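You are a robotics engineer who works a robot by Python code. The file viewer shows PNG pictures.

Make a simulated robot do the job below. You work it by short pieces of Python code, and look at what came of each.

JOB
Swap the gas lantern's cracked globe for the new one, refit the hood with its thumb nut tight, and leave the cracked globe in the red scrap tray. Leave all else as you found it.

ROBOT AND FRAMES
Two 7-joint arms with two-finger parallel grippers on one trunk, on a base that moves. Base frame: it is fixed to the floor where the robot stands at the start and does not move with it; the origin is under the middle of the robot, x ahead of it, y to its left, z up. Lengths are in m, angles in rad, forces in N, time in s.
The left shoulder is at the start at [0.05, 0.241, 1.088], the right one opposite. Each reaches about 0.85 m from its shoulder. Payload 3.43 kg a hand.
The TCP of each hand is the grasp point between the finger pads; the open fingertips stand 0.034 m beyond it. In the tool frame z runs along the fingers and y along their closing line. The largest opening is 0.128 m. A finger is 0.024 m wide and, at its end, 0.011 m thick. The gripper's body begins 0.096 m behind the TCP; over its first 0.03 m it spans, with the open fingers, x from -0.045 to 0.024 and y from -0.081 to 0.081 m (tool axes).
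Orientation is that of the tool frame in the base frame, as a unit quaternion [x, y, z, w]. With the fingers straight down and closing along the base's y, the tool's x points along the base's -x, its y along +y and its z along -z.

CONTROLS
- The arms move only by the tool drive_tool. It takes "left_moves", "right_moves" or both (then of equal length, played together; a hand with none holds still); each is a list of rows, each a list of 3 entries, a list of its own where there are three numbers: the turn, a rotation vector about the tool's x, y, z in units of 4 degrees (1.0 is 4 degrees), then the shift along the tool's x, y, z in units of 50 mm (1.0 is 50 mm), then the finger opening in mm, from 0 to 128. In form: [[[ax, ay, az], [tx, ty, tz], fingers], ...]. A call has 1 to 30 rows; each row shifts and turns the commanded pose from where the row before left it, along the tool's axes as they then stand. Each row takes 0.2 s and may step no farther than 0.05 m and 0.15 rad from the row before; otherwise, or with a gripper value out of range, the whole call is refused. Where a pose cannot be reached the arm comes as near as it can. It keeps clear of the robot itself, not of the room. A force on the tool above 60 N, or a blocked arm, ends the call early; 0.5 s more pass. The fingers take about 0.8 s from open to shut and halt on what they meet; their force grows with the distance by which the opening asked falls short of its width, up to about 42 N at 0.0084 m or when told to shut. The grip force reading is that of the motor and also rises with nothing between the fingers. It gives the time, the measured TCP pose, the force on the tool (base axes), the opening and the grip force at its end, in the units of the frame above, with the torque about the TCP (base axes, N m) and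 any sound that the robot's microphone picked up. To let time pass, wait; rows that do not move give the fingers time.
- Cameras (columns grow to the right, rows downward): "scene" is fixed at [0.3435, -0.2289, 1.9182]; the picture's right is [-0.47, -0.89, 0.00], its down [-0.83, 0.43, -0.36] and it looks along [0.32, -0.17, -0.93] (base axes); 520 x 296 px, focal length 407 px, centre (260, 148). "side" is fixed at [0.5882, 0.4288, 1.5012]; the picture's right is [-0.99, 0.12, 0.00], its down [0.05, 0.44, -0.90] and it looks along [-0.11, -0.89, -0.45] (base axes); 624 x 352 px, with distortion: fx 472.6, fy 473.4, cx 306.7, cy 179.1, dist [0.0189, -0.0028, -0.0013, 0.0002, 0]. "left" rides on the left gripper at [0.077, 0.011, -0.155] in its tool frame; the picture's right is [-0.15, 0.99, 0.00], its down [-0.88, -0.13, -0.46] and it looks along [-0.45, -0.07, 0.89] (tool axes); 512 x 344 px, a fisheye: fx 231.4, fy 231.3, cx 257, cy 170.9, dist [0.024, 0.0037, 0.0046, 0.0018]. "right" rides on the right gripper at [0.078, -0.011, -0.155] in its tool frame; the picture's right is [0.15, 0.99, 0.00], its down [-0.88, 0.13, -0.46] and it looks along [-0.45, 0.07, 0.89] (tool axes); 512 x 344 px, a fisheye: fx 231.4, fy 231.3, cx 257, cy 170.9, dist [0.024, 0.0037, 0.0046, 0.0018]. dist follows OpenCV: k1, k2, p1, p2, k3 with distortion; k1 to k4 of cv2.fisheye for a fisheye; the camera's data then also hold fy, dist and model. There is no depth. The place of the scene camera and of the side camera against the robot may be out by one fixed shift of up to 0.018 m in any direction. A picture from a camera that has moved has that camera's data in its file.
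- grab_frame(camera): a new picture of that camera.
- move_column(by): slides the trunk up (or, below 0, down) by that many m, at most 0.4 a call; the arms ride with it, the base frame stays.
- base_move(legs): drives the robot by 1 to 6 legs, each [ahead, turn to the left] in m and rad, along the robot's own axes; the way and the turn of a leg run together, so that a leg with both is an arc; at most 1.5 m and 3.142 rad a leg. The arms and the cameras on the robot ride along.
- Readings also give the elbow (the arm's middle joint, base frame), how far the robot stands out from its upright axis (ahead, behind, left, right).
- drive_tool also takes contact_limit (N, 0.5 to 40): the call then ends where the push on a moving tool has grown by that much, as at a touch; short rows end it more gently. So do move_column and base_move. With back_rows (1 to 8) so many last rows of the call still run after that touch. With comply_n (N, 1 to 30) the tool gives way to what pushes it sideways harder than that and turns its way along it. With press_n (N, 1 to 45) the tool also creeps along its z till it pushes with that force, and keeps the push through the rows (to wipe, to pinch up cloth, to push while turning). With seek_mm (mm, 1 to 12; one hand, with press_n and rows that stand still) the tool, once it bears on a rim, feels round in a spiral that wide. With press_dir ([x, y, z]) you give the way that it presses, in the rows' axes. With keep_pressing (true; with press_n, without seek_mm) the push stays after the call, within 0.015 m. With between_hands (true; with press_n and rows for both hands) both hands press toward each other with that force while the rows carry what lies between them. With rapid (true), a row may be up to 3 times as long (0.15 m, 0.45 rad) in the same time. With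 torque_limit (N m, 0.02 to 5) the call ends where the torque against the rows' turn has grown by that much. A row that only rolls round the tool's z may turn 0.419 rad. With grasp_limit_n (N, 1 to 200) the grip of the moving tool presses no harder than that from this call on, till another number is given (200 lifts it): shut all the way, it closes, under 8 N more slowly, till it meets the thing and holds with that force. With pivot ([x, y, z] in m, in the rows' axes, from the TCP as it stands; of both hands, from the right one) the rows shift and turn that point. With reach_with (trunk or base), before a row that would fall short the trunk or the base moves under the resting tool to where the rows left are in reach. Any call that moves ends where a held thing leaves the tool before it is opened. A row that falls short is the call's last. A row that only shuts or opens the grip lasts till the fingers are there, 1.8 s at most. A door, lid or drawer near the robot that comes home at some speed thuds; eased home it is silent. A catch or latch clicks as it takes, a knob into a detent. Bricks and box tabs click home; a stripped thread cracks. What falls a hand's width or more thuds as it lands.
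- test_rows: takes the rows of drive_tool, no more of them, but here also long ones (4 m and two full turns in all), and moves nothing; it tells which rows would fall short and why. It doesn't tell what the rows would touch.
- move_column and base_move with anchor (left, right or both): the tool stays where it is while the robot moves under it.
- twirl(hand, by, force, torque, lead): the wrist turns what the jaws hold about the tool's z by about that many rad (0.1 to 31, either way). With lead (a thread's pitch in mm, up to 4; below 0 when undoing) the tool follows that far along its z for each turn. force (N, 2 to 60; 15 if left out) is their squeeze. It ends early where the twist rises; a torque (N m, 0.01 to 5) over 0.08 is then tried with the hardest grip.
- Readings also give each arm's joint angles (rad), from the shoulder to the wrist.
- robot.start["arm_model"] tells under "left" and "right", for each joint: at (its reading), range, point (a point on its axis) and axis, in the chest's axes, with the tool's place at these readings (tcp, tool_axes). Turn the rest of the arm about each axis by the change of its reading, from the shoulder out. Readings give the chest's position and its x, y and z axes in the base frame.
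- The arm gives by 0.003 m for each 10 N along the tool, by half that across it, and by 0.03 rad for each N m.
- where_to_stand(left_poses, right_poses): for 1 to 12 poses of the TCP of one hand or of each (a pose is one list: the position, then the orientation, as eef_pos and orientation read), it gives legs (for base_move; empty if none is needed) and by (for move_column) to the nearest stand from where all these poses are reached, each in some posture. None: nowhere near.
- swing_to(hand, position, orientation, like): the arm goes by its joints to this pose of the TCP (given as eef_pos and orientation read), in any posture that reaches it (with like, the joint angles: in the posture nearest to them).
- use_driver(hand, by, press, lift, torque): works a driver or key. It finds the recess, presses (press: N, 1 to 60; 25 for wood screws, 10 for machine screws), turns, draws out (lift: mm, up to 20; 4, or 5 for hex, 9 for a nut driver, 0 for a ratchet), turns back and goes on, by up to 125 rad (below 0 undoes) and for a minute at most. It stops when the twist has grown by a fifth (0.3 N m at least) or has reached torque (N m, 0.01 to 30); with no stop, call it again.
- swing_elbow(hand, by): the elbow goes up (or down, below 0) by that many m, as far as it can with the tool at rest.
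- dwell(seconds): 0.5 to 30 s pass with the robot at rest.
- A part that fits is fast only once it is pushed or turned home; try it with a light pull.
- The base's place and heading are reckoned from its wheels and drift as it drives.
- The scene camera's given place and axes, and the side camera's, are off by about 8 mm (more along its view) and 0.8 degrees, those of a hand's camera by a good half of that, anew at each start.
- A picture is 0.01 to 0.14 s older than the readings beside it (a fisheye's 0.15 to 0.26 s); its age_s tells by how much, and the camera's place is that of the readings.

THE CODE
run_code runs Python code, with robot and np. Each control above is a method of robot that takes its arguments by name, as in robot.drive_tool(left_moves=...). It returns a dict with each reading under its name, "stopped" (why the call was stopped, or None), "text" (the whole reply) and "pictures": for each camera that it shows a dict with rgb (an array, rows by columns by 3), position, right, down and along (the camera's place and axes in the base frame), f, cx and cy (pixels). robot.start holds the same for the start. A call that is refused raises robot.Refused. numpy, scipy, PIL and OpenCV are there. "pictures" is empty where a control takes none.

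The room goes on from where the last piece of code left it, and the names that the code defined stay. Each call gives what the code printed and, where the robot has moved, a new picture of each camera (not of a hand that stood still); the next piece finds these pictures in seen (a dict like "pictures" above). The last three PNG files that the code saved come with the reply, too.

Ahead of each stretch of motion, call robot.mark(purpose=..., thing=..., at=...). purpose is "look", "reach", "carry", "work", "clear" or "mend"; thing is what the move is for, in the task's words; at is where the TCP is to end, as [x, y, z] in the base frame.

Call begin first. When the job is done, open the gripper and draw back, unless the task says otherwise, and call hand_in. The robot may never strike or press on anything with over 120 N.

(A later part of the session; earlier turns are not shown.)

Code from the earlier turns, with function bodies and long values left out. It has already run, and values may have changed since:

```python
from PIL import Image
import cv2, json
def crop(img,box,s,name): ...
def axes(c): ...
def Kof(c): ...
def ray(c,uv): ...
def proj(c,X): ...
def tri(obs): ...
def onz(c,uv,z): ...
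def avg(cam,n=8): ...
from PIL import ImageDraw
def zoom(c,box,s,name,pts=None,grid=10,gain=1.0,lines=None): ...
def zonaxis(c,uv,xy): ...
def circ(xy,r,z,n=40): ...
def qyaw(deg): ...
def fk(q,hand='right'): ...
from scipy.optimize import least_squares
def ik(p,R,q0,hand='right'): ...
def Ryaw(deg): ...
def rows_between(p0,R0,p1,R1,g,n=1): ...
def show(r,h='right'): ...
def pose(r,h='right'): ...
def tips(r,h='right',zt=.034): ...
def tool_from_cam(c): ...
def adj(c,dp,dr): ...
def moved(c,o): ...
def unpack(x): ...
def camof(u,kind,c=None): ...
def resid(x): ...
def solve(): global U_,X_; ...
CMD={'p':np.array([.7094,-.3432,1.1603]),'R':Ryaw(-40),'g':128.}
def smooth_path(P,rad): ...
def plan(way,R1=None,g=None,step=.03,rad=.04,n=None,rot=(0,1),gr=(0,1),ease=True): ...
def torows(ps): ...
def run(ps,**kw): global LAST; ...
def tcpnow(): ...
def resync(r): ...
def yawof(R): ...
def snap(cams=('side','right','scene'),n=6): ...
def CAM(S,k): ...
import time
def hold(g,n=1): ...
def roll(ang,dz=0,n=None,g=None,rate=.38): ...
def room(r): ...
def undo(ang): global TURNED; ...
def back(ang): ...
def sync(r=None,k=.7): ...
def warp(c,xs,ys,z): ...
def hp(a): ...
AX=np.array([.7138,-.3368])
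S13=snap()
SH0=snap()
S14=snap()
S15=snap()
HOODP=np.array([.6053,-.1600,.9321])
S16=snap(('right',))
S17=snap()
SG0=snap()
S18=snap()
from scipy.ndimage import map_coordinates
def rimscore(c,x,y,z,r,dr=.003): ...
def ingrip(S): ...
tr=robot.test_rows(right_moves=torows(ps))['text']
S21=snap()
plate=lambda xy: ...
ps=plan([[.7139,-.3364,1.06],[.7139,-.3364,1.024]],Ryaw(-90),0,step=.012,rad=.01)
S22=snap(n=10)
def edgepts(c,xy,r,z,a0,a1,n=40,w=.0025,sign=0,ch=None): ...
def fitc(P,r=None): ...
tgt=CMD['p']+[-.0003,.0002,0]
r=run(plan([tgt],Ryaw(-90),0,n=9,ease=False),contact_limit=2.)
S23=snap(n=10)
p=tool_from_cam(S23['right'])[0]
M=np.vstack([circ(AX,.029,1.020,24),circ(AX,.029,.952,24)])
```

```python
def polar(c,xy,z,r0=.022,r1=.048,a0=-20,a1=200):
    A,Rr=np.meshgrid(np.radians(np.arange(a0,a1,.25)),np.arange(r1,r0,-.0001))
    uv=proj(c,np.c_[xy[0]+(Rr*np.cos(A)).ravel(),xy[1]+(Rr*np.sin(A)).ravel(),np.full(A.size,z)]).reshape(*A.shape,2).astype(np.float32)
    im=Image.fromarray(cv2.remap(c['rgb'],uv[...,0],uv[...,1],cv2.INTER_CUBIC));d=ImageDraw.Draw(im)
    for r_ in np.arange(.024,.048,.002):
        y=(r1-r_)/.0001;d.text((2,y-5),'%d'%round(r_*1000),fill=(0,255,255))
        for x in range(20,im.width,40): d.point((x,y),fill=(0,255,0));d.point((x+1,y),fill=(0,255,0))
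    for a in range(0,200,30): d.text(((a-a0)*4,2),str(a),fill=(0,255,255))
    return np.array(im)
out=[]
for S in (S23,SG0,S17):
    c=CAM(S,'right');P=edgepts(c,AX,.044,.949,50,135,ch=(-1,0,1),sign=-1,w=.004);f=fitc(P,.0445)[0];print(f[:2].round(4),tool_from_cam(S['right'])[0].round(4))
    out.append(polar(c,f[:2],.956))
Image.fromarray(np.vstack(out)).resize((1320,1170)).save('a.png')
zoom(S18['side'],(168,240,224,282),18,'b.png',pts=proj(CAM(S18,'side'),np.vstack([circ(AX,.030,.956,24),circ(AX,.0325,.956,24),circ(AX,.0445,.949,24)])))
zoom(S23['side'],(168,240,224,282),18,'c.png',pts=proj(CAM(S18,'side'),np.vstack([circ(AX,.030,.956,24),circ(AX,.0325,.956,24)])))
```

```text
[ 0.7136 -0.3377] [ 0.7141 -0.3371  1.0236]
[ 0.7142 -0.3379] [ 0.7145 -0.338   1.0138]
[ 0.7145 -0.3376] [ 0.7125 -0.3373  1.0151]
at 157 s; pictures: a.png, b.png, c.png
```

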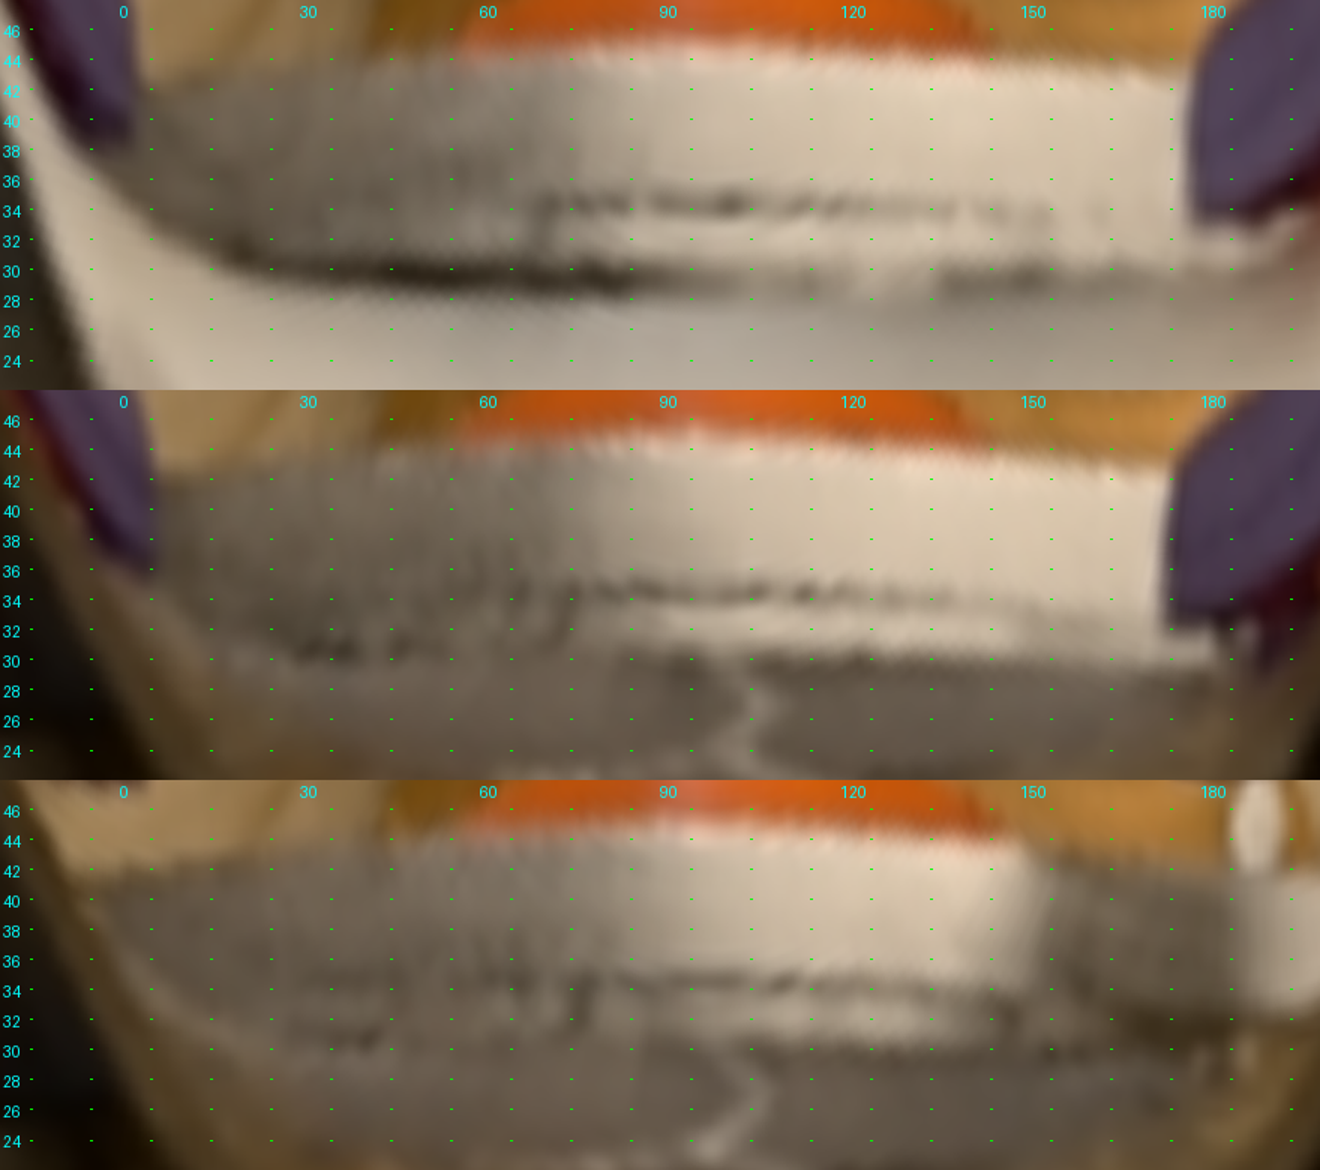

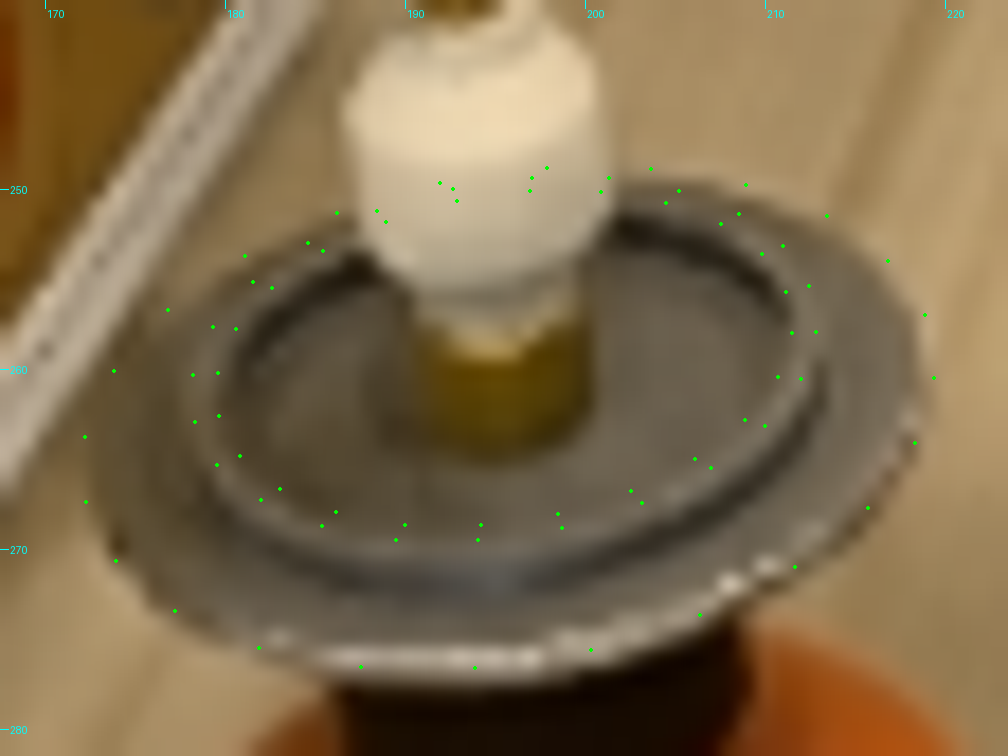

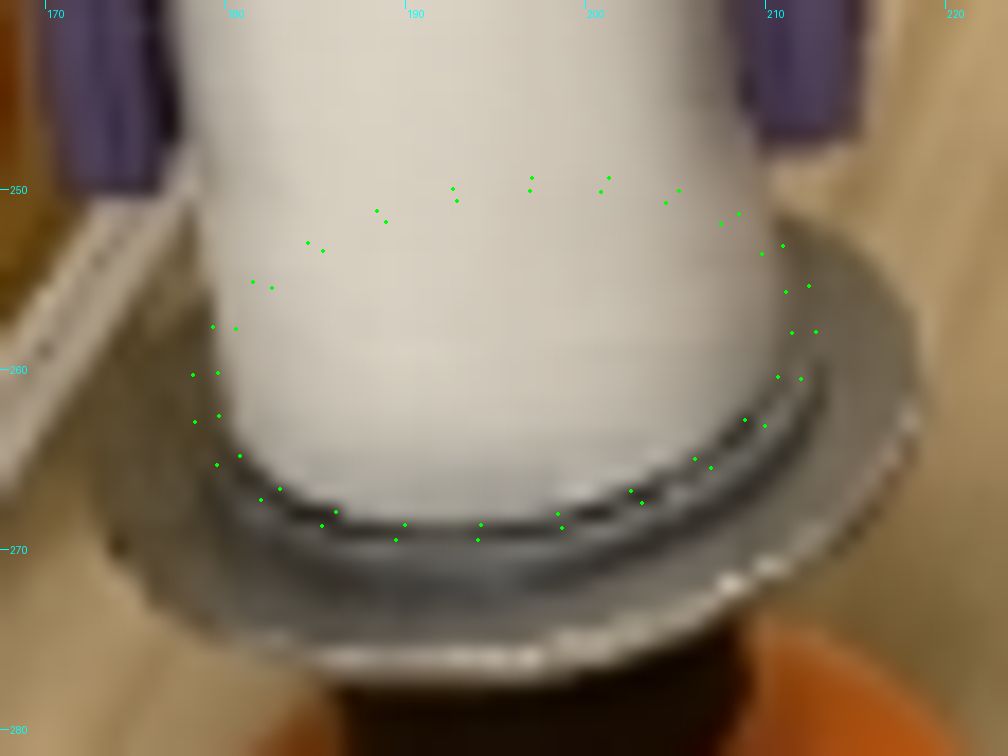

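```python
p0=CMD['p']+[0.0001,.0010,.0003];R_=CMD['R']
ps=[(p0,R_,0.),(p0,R_,0.)]+[(p0-[0,0,.0017*i],R_,0.) for i in range(1,8)]
r=run(ps,contact_limit=3.)
time.sleep(.4);S24=snap(n=10);p=tool_from_cam(S24['right'])[0]
zoom(S24['right'],(205,80,315,210),8,'c.png',gain=.8)
zoom(S24['side'],(160,205,230,285),12,'a.png',gain=1.,pts=proj(CAM(S23,'side'),M))
```

```text
stopped stopped in row 5 (right hand): the force on the tool changed by as much as was asked; the commanded pose now lies on the row's line, as far along as the tool got | t 158.6 pos [0.7145, -0.3357, 1.0219] q [0.706, 0.708, 0.001, -0.001] F [0.1, -0.5, -1.0] T [0.0, 0.01, 0.02] gap 0.0576 grip 8.4 j [1.815, 0.988, -1.758, 1.602, -1.435, 1.587, -0.97] chest [0.2243, 0.0006, 1.2078]
  cmd [ 0.7146 -0.3362  1.0217] cam-tcp [ 0.7147 -0.3367  1.0216]
   ["right joints allow a turn about the tool's z of: [4.014, -1.92]", "stopped in row 5 (right hand): the force on the tool changed by as much as was asked; the commanded pose now lies on the row's line, as far along as the tool got"]
at 159 s; pictures: scene, side, c.png, a.png
```

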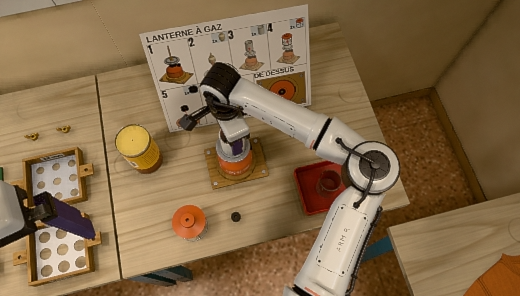

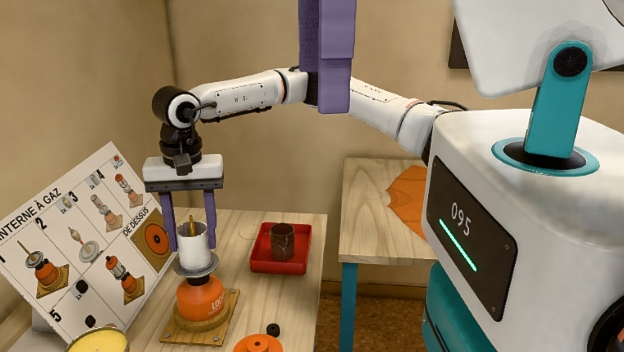

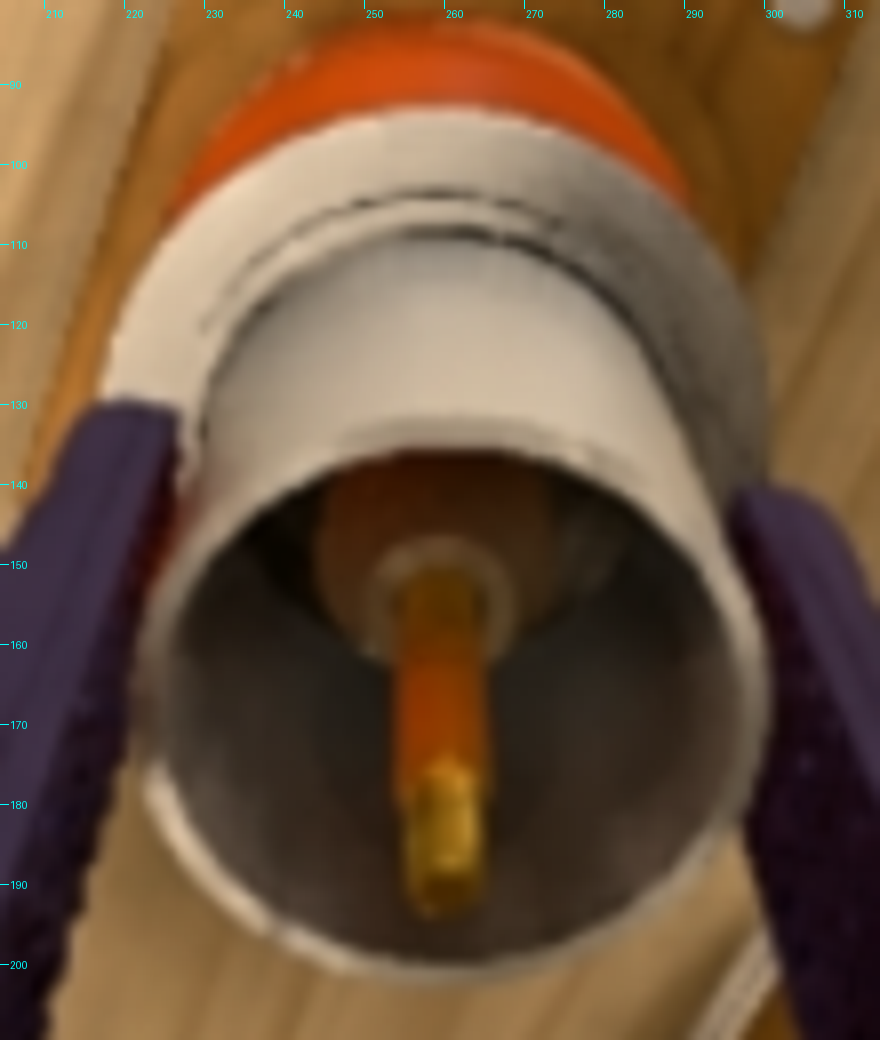

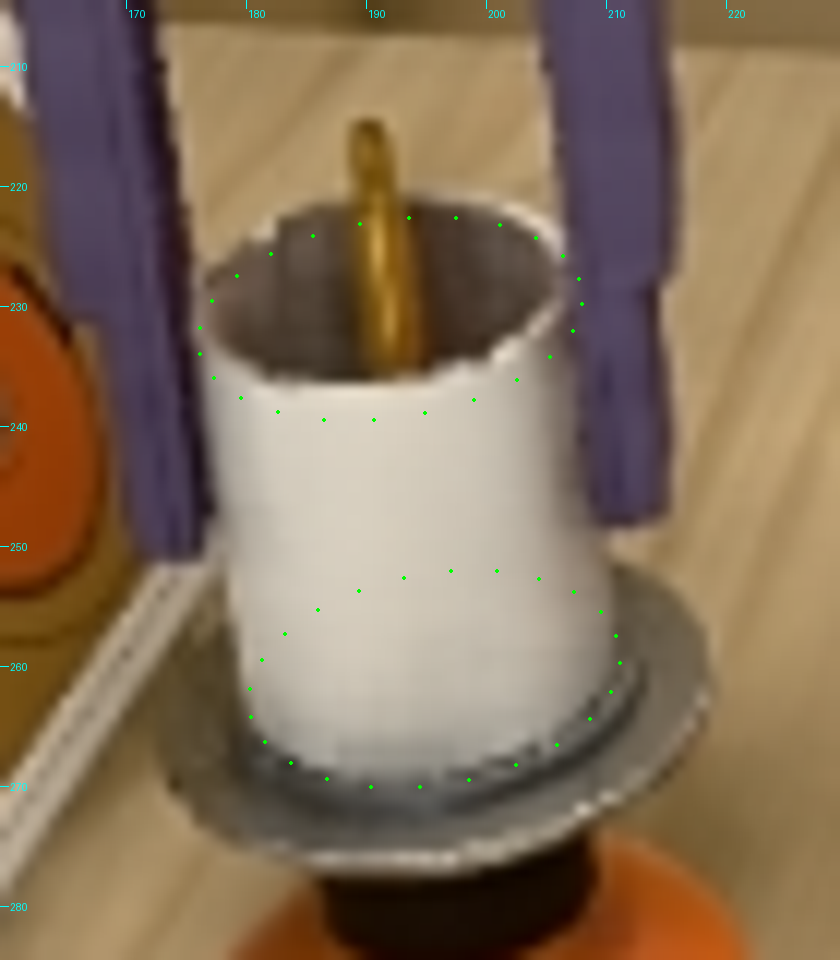

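```python
def zedge(c,xy,r,z,a0,a1,n=25,w=.005,sign=0):
    g=c['rgb'].astype(float).mean(2);zs=np.linspace(z-w,z+w,61);out=[]
    for a in np.radians(np.linspace(a0,a1,n)):
        uv=proj(c,np.c_[np.full(61,xy[0]+r*np.cos(a)),np.full(61,xy[1]+r*np.sin(a)),zs]);out.append(map_coordinates(g,[uv[:,1],uv[:,0]],order=3))
    v=np.mean(out,0);d=np.gradient(v);d=np.abs(d) if sign==0 else sign*d;i=np.argmax(d);ww=np.clip(d-.5*d[i],0,None)*(np.abs(np.arange(61)-i)<12);return round(zs@ww/ww.sum(),4)
for nm,S,dz in(('old held',S18,.127),('old seated',SG0,0),('new high',S21,.068),('new 22',S22,.008),('new 23',S23,.007),('new 24',S24,.005)):
    c=CAM(S,'side');p=tool_from_cam(S['right'])[0]
    print(nm,'tcp z',p[2].round(4),'near inner top',zedge(c,AX,.0263,1.020+dz,60,130,sign=-1),'far top',zedge(c,AX,.0263 if 'new' in nm else .0288,1.020+dz,215,255,sign=1),'near bottom',zedge(c,AX,.0288,.950+dz,60,130))
out=[]
for S in (S22,S23,S24):
    c=CAM(S,'right');P=edgepts(c,AX,.044,.949,50,135,ch=(-1,0,1),sign=-1,w=.004);f=fitc(P,.0445)[0];print(f[:2].round(4),tool_from_cam(S['right'])[0].round(4))
    out.append(polar(c,f[:2],.9535))
Image.fromarray(np.vstack(out)).resize((1320,1170)).save('a.png')
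zoom(S24['side'],(168,240,224,282),18,'c.png',gain=1.2)
r=robot.dwell(seconds=.5);print(r['right_mean force'])
```

```text
old held tcp z 1.1413 near inner top 1.1474 far top 1.1463 near bottom 1.0722
old seated tcp z 1.0138 near inner top 1.0205 far top 1.0196 near bottom 0.9454
new high tcp z 1.0844 near inner top 1.0895 far top 1.0887 near bottom 1.0193
new 22 tcp z 1.0232 near inner top 1.0281 far top 1.0272 near bottom 0.9567
new 23 tcp z 1.0236 near inner top 1.0255 far top 1.0258 near bottom 0.9555
new 24 tcp z 1.0216 near inner top 1.0247 far top 1.0243 near bottom 0.9545
[ 0.7136 -0.3374] [ 0.7142 -0.3371  1.0232]
[ 0.7136 -0.3377] [ 0.7141 -0.3371  1.0236]
[ 0.7137 -0.3383] [ 0.7147 -0.3367  1.0216]
[-0.26, 0.22, -0.59]
at 159 s; pictures: scene, side, a.png, c.png
```

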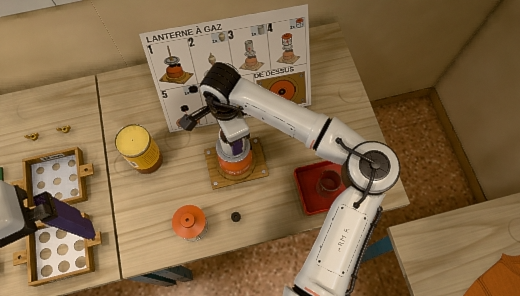

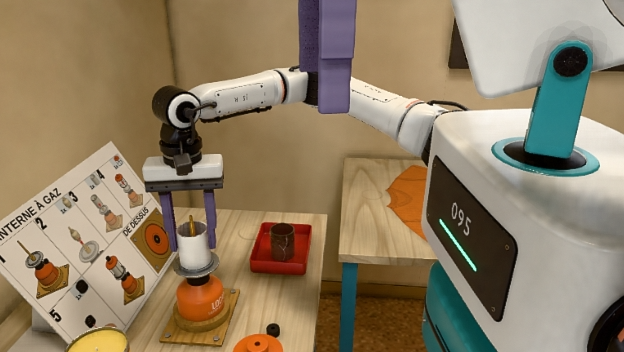

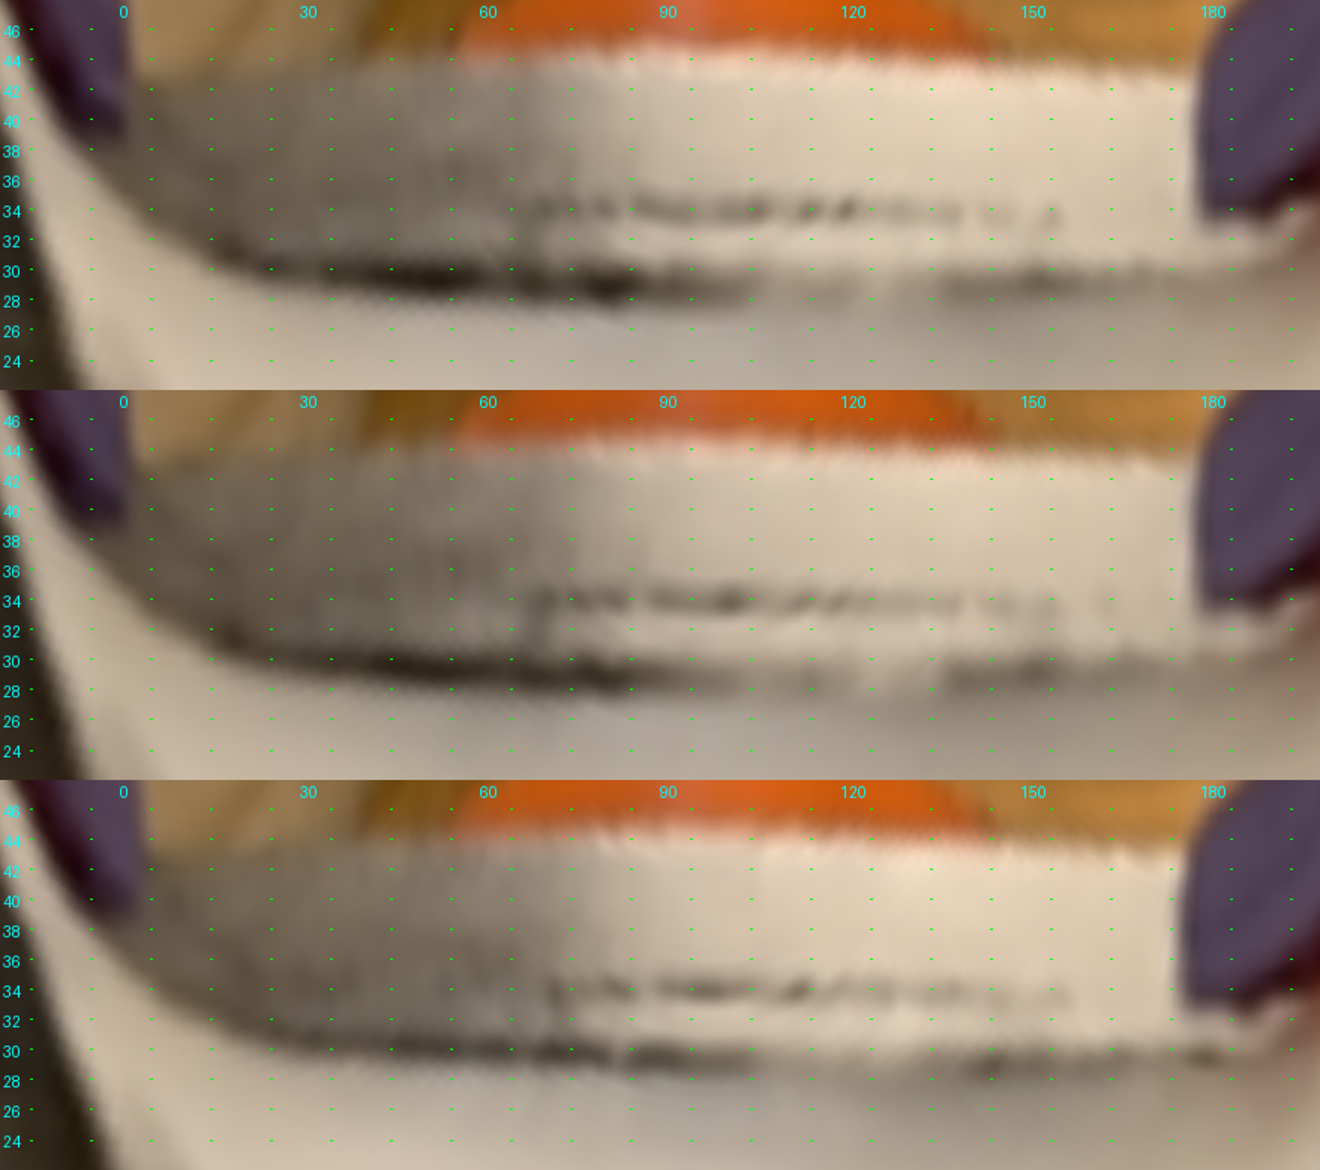

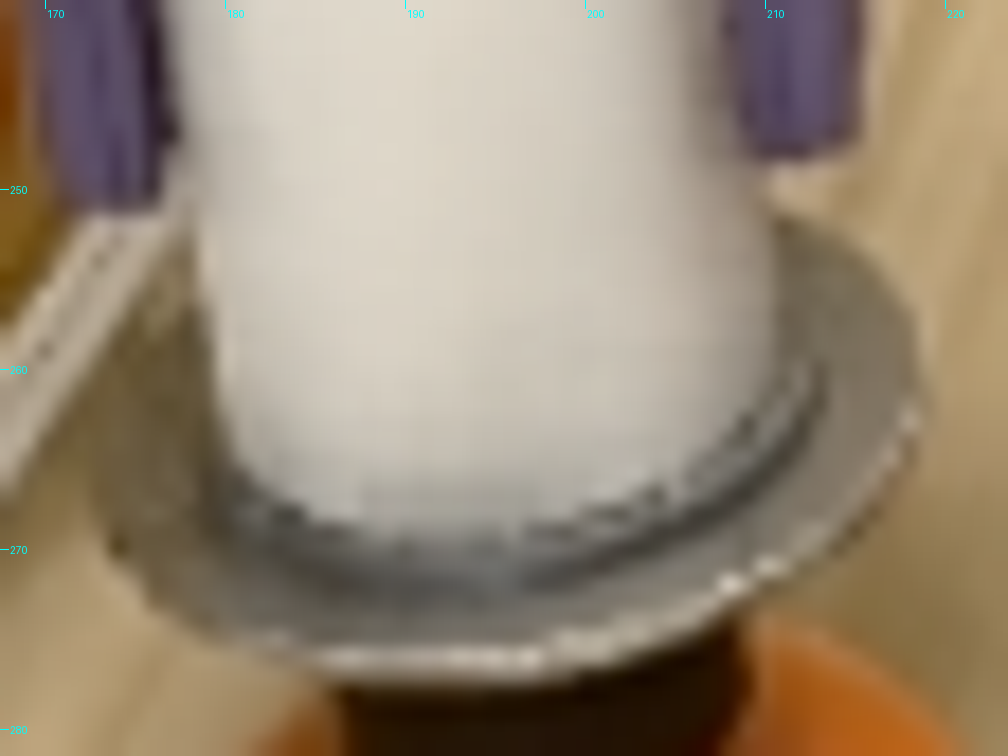

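```python
p0=CMD['p']+[-.0005,.0005,0];R_=CMD['R']
ps=[(p0,R_,0.),(p0-[0,0,.0007],R_,0.),(p0-[0,0,.0014],R_,0.)]+[(p0-[0,0,.0021],R_,0.)]*4
r=run(ps);print(r.get('right_mean force'))
time.sleep(.4);S25=snap(n=10)
def gtop(S,dz=.003):
    c=CAM(S,'side');return zedge(c,AX,.0263,1.020+dz,60,130,sign=-1),zedge(c,AX,.0263,1.020+dz,215,255,sign=1)
print(gtop(S25))
zoom(S25['right'],(205,80,315,210),8,'c.png',gain=.8)
zoom(S25['side'],(160,205,230,285),12,'a.png',gain=1.,pts=proj(CAM(S23,'side'),M))
```

```text
stopped None | t 160.5 pos [0.7129, -0.3337, 1.0203] q [0.706, 0.708, 0.001, -0.001] F [-1.0, -0.3, -0.6] T [-0.04, -0.02, -0.01] gap 0.0576 grip 8.3 j [1.813, 0.99, -1.758, 1.606, -1.436, 1.583, -0.967] chest [0.2245, 0.0005, 1.2078]
  cmd [ 0.7141 -0.3357  1.0196] cam-tcp [ 0.7154 -0.3353  1.021 ]
   ["right joints allow a turn about the tool's z of: [4.014, -1.92]"]
[0.25, 0.04, -0.58]
(np.float64(1.0234), np.float64(1.0231))
at 161 s; pictures: scene, side, c.png, a.png
```

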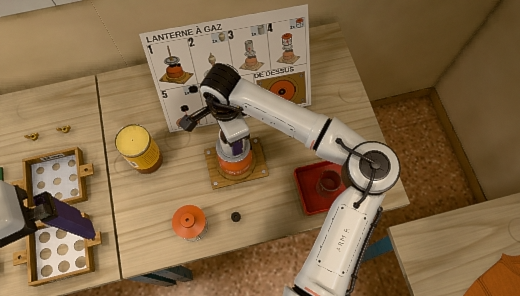

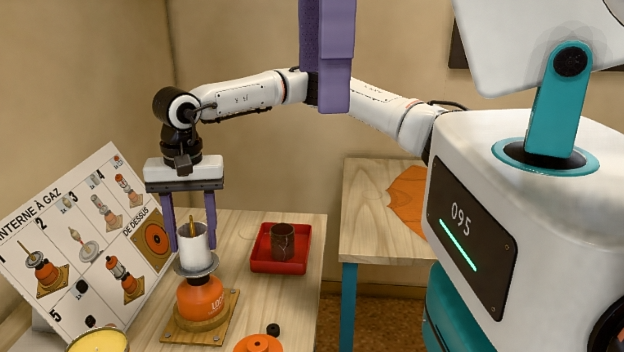

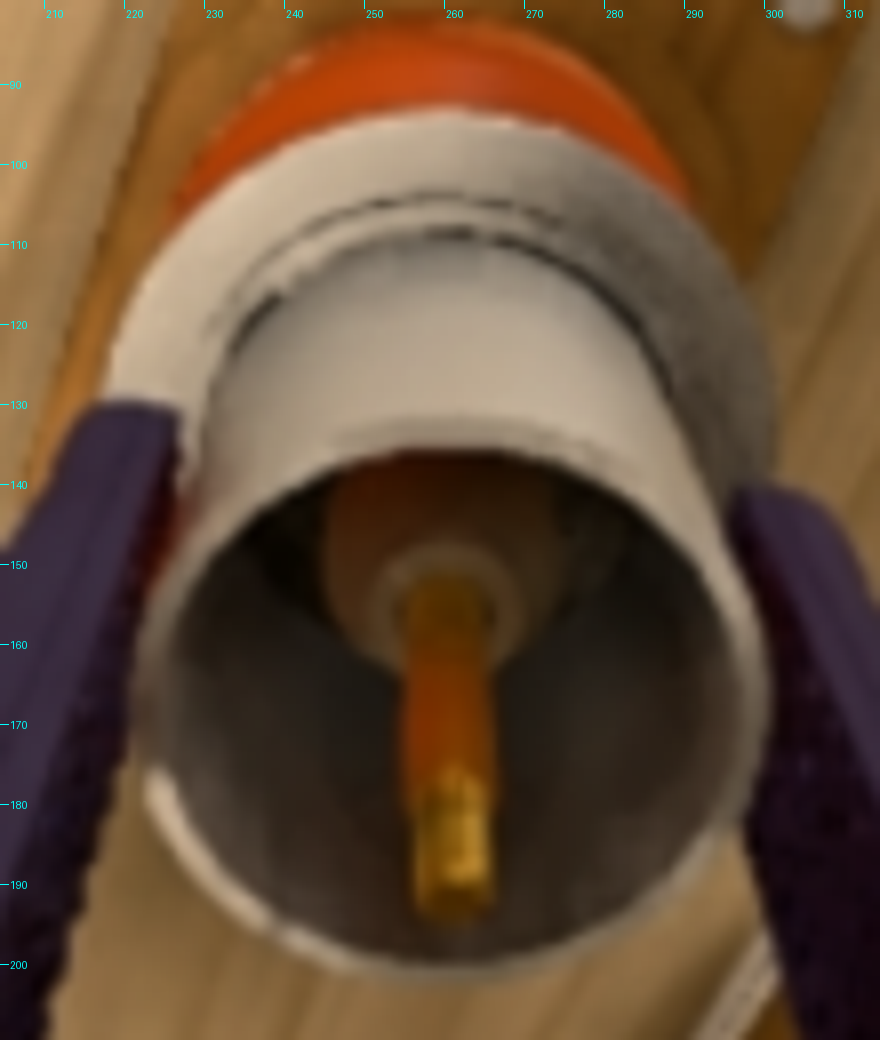

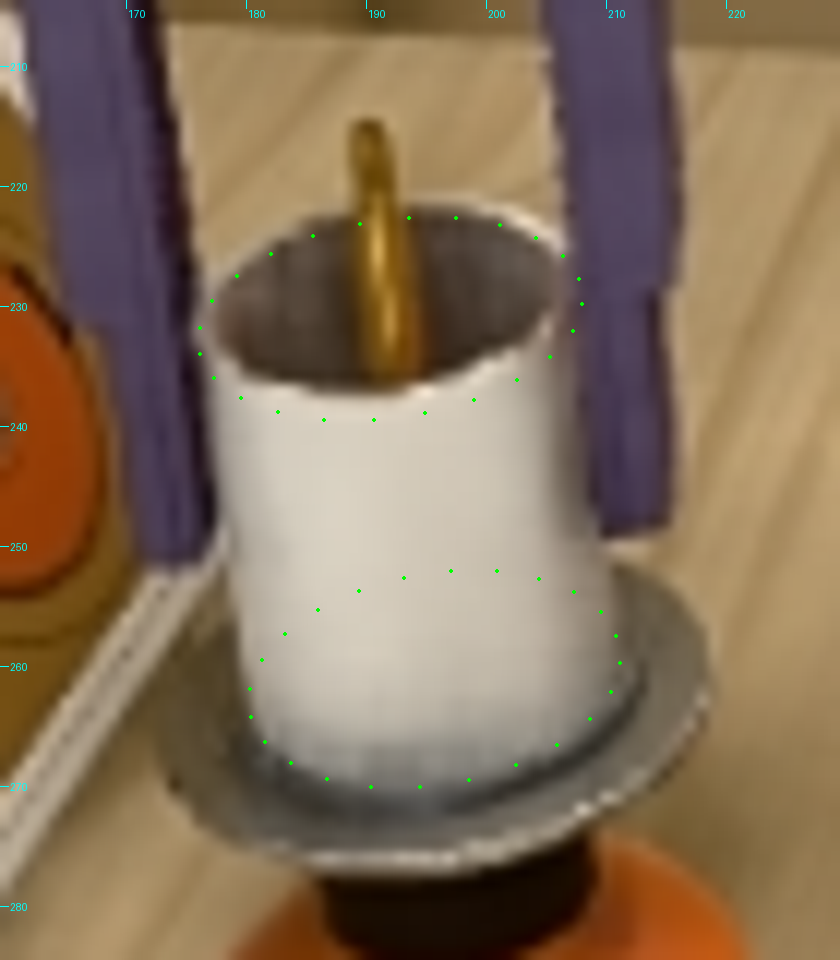

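```python
p0=CMD['p'].copy()
ps=[(p0-[0,0,.001*i],R_,0.) for i in range(1,5)]+[(p0-[0,0,.004],R_,0.)]*3
r=run(ps);print(r.get('right_mean force'))
time.sleep(.4);S26=snap(n=10)
print(gtop(S26,0))
zoom(S26['side'],(160,205,230,285),12,'a.png',gain=1.,pts=proj(CAM(S23,'side'),M))
```

```text
stopped None | t 162.0 pos [0.7134, -0.3347, 1.0181] q [0.707, 0.707, 0.002, 0.0] F [0.5, 0.0, 1.6] T [0.04, -0.07, 0.03] gap 0.0576 grip 8.9 j [1.806, 0.991, -1.759, 1.607, -1.442, 1.574, -0.967] chest [0.2242, 0.0006, 1.2078]
  cmd [ 0.7141 -0.3357  1.0156] cam-tcp [ 0.7133 -0.3347  1.017 ]
   ["right joints allow a turn about the tool's z of: [4.014, -1.92]"]
[-0.29, -0.39, 2.13]
(np.float64(1.0201), np.float64(1.0198))
at 162 s; pictures: scene, right, side, a.png
```

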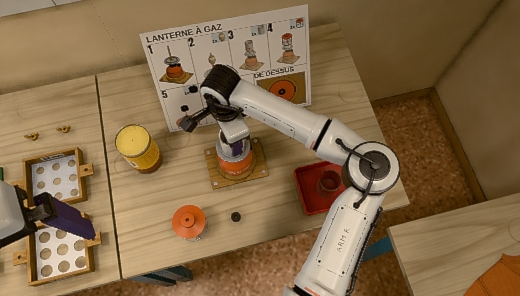

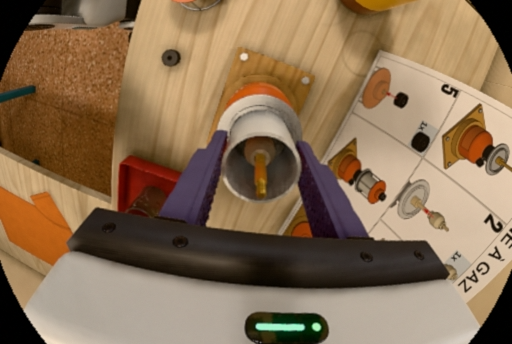

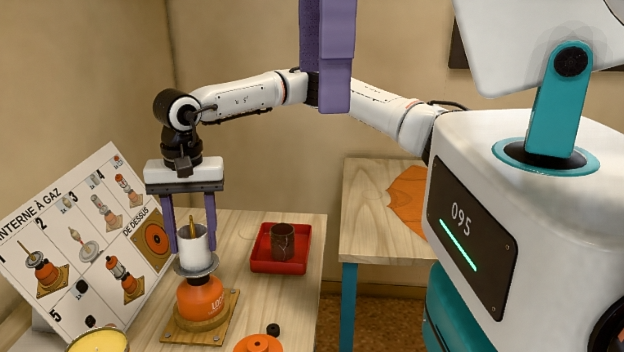

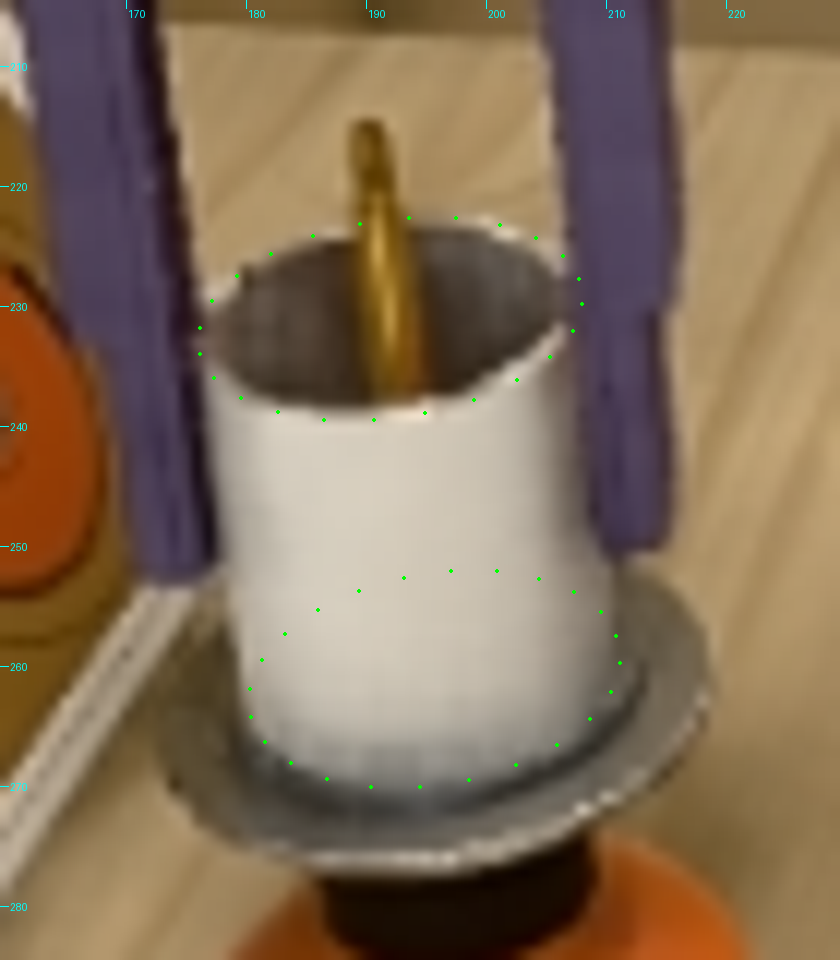

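```python
robot.mark(purpose='clear',thing='new globe',at=[*AX,1.12])
r=run(hold(78));sync(k=.5)
robot.mark(purpose='reach',thing='hood',at=list(HOODP))
ps=plan([[*CMD['p'][:2],1.135],[*HOODP[:2],1.06],HOODP],Ryaw(-90),52,step=.03,rad=[.04,.08],gr=(.4,.75))
tr=robot.test_rows(right_moves=torows(ps))['text'];print(len(ps),tr)
print(np.array([[*p,g] for p,_,g in ps[:11]]).round(3))
assert 'every row' in tr
r=run(ps);sync(k=.5)
time.sleep(.4);S27=snap()
def dark_centroid(c,uv,rad=8):
    g=c['rgb'].astype(float)[...,0];Y,X=np.mgrid[:g.shape[0],:g.shape[1]];uv=np.array(uv,float)
    for _ in range(5):
        m=np.hypot(X-uv[0],Y-uv[1])<rad;lo,hi=np.percentile(g[m],[10,85]);w=np.clip((hi-g)/(hi-lo),0,1);w=np.clip((w-.3)/.4,0,1)*m;uv=np.array([(w*X).sum(),(w*Y).sum()])/w.sum()
    return uv.round(2)
print('hole',[dark_centroid(S['right'],(260.5,151.3)) for S in (S14,S15,S16,S27)])
zoom(S27['right'],(200,65,320,205),6,'b.png',gain=1.3)
zoom(S27['side'],(160,205,230,285),12,'a.png',gain=1.,pts=proj(CAM(S23,'side'),M))
print(gtop(S27,0))
```

```text
stopped None | t 162.8 pos [0.7142, -0.3349, 1.0152] q [0.707, 0.707, 0.001, -0.001] F [0.0, -0.3, 0.5] T [0.0, 0.01, -0.02] gap 0.0778 grip 0.1 j [1.805, 0.991, -1.759, 1.609, -1.442, 1.571, -0.965] chest [0.2244, 0.0006, 1.2078]
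  cmd [ 0.7141 -0.3357  1.0156] cam-tcp [ 0.7144 -0.3361  1.016 ]
   ["right joints allow a turn about the tool's z of: [4.014, -1.92]"]
20 every row is in reach
[[ 0.714 -0.336  1.02  78.   ]
 [ 0.714 -0.336  1.029 78.   ]
 [ 0.714 -0.336  1.044 78.   ]
 [ 0.714 -0.336  1.065 78.   ]
 [ 0.714 -0.336  1.091 78.   ]
 [ 0.711 -0.33   1.119 78.   ]
 [ 0.697 -0.307  1.123 78.   ]
 [ 0.682 -0.284  1.113 78.   ]
 [ 0.668 -0.261  1.103 74.365]
 [ 0.653 -0.238  1.093 69.309]
 [ 0.639 -0.215  1.083 64.253]]
stopped None | t 167.2 pos [0.6046, -0.1581, 0.9304] q [0.708, 0.706, 0.0, 0.001] F [0.2, -0.3, -0.2] T [0.0, 0.02, 0.01] gap 0.0527 grip 0.1 j [1.681, 0.749, -1.84, 2.082, -1.597, 1.363, -0.243] chest [0.2244, 0.0006, 1.2073]
  cmd [ 0.6053 -0.16    0.9321] cam-tcp [ 0.6043 -0.1595  0.9321]
   ["right joints allow a turn about the tool's z of: [3.142, -2.618]"]
hole [array([260.76, 151.4 ]), array([259.3 , 151.12]), array([260.27, 151.14]), array([260.02, 151.78])]
(np.float64(1.0205), np.float64(1.0196))
at 167 s; pictures: scene, right, side, b.png, a.png
```

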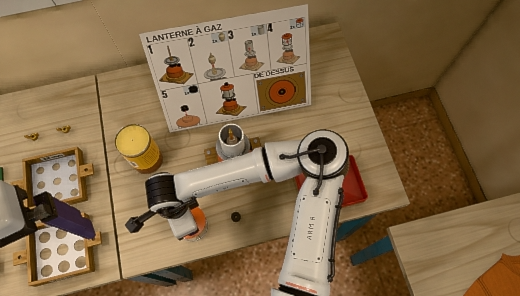

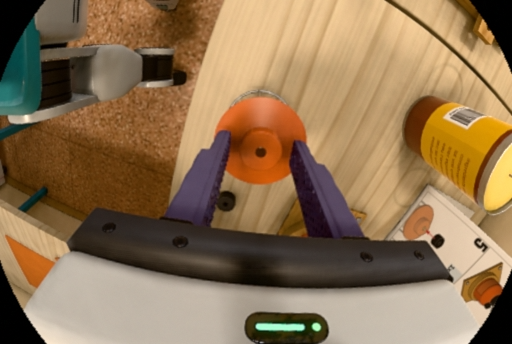

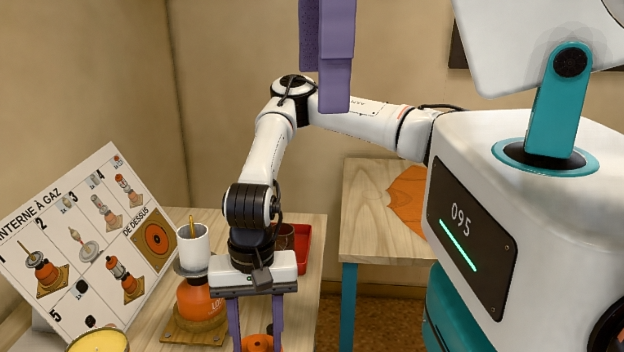

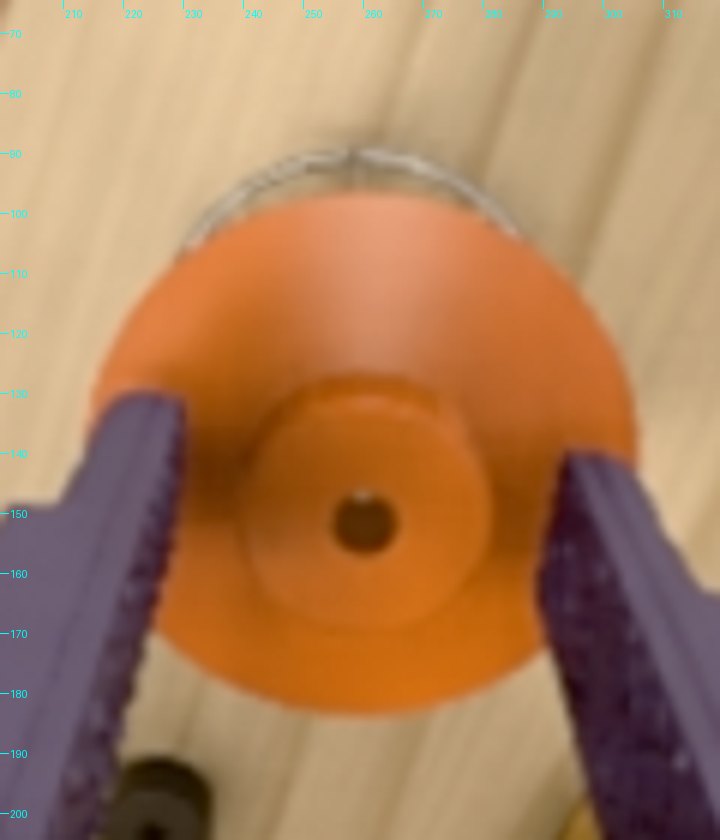

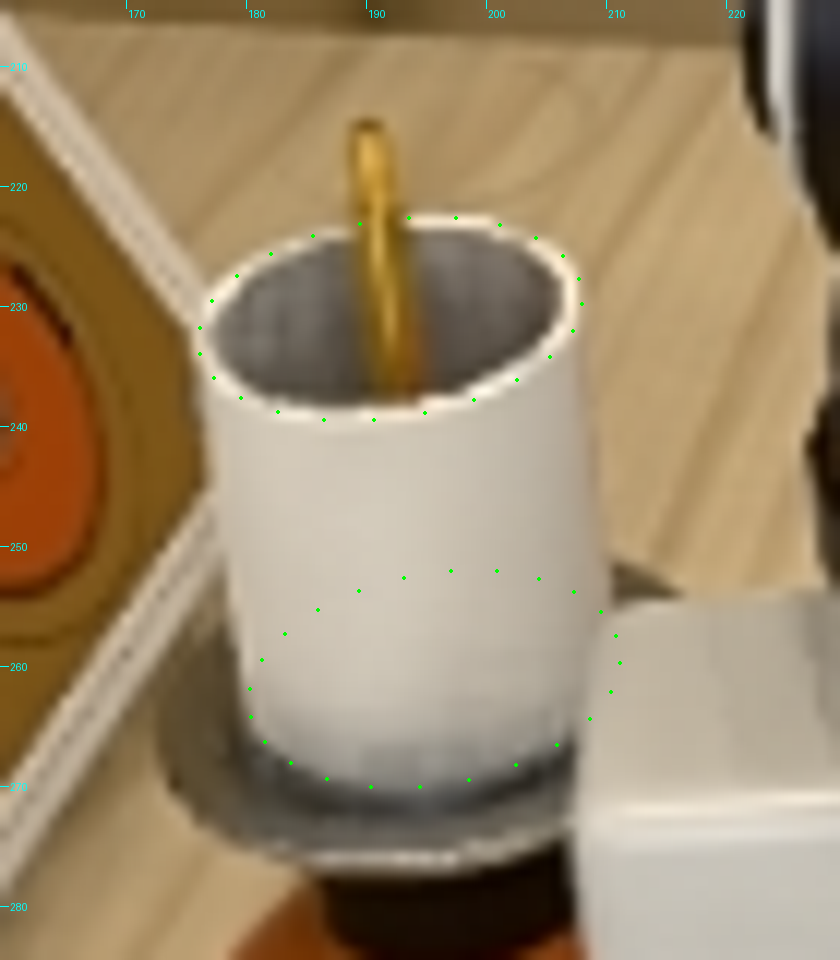

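```python
r=run(hold(0,3),grasp_limit_n=28);sync(k=.5)
assert .032<r['right_finger_gap']<.038
robot.mark(purpose='carry',thing='hood',at=[*AX,1.0665])
ps=plan([[*CMD['p'][:2],1.06],[.658,-.247,1.192],[*AX,1.197],[*AX,1.108]],Ryaw(-90),0,step=.026,rad=[.06,.04,.02])
tr=robot.test_rows(right_moves=torows(ps))['text'];print(len(ps),tr)
print(np.array([p for p,_,g in ps[-14:]]).round(3))
assert 'every row' in tr
r=run(ps);sync(k=.5)
time.sleep(.4);S28=snap(n=10)
def platefit(S):
    c=CAM(S,'right');P=edgepts(c,AX,.044,.949,50,135,ch=(-1,0,1),sign=-1,w=.004);return fitc(P,.0445)[0][:2]-tool_from_cam(S['right'])[0][:2]
print('plate rel tcp',platefit(SH0).round(4),platefit(S13).round(4),platefit(S28).round(4),'hole',dark_centroid(S28['right'],(260.5,151.3)))
p=tool_from_cam(S28['right'])[0]
Mh=lambda xy,z:np.vstack([circ(xy,.0047,z-.0243,12),circ(xy,.0425,z-.0459,30),circ(xy,.04,z-.1135,30)])
zoom(S28['right'],(200,65,320,205),7,'b.png',gain=1.1,pts=proj(CAM(S28,'right'),Mh(p[:2],p[2])))
zoom(S28['side'],(155,185,230,285),10,'a.png',gain=1.2,pts=proj(CAM(S28,'side'),Mh(AX,p[2])))
zoom(SH0['side'],(155,185,230,285),10,'c.png',gain=1.2,pts=proj(CAM(SH0,'side'),Mh(AX,1.0663)))
```

```text
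stopped None | t 169.0 pos [0.6048, -0.1583, 0.9304] q [0.708, 0.706, 0.0, 0.001] F [0.8, 0.0, 0.2] T [-0.02, -0.01, 0.02] gap 0.0347 grip 24.1 j [1.682, 0.749, -1.84, 2.082, -1.597, 1.363, -0.243] chest [0.2244, 0.0006, 1.2073]
  cmd [ 0.6049 -0.1594  0.9317] cam-tcp [ 0.6045 -0.1596  0.9321]
   ["right joints allow a turn about the tool's z of: [3.142, -2.618]"]
25 every row is in reach
[[ 0.639 -0.216  1.145]
 [ 0.647 -0.229  1.165]
 [ 0.658 -0.246  1.182]
 [ 0.67  -0.266  1.192]
 [ 0.684 -0.288  1.194]
 [ 0.697 -0.31   1.196]
 [ 0.71  -0.331  1.193]
 [ 0.714 -0.337  1.172]
 [ 0.714 -0.337  1.153]
 [ 0.714 -0.337  1.138]
 [ 0.714 -0.337  1.125]
 [ 0.714 -0.337  1.116]
 [ 0.714 -0.337  1.11 ]
 [ 0.714 -0.337  1.108]]
stopped None | t 174.3 pos [0.7142, -0.3371, 1.1081] q [0.707, 0.707, -0.004, 0.0] F [0.6, 0.2, 0.0] T [0.0, 0.02, -0.05] gap 0.0347 grip 24.5 j [2.04, 0.93, -1.819, 1.511, -1.304, 1.726, -1.002] chest [0.2237, -0.0008, 1.2072]
  cmd [ 0.7138 -0.3368  1.108 ] cam-tcp [ 0.7147 -0.3375  1.1076]
   ["right joints allow a turn about the tool's z of: [4.014, -1.92]"]
plate rel tcp [-0.0009  0.0009] [-0.0009  0.0011] [-0.0014  0.0007] hole [260.77 152.23]
at 174 s; pictures: scene, right, side, b.png, a.png, c.png
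```

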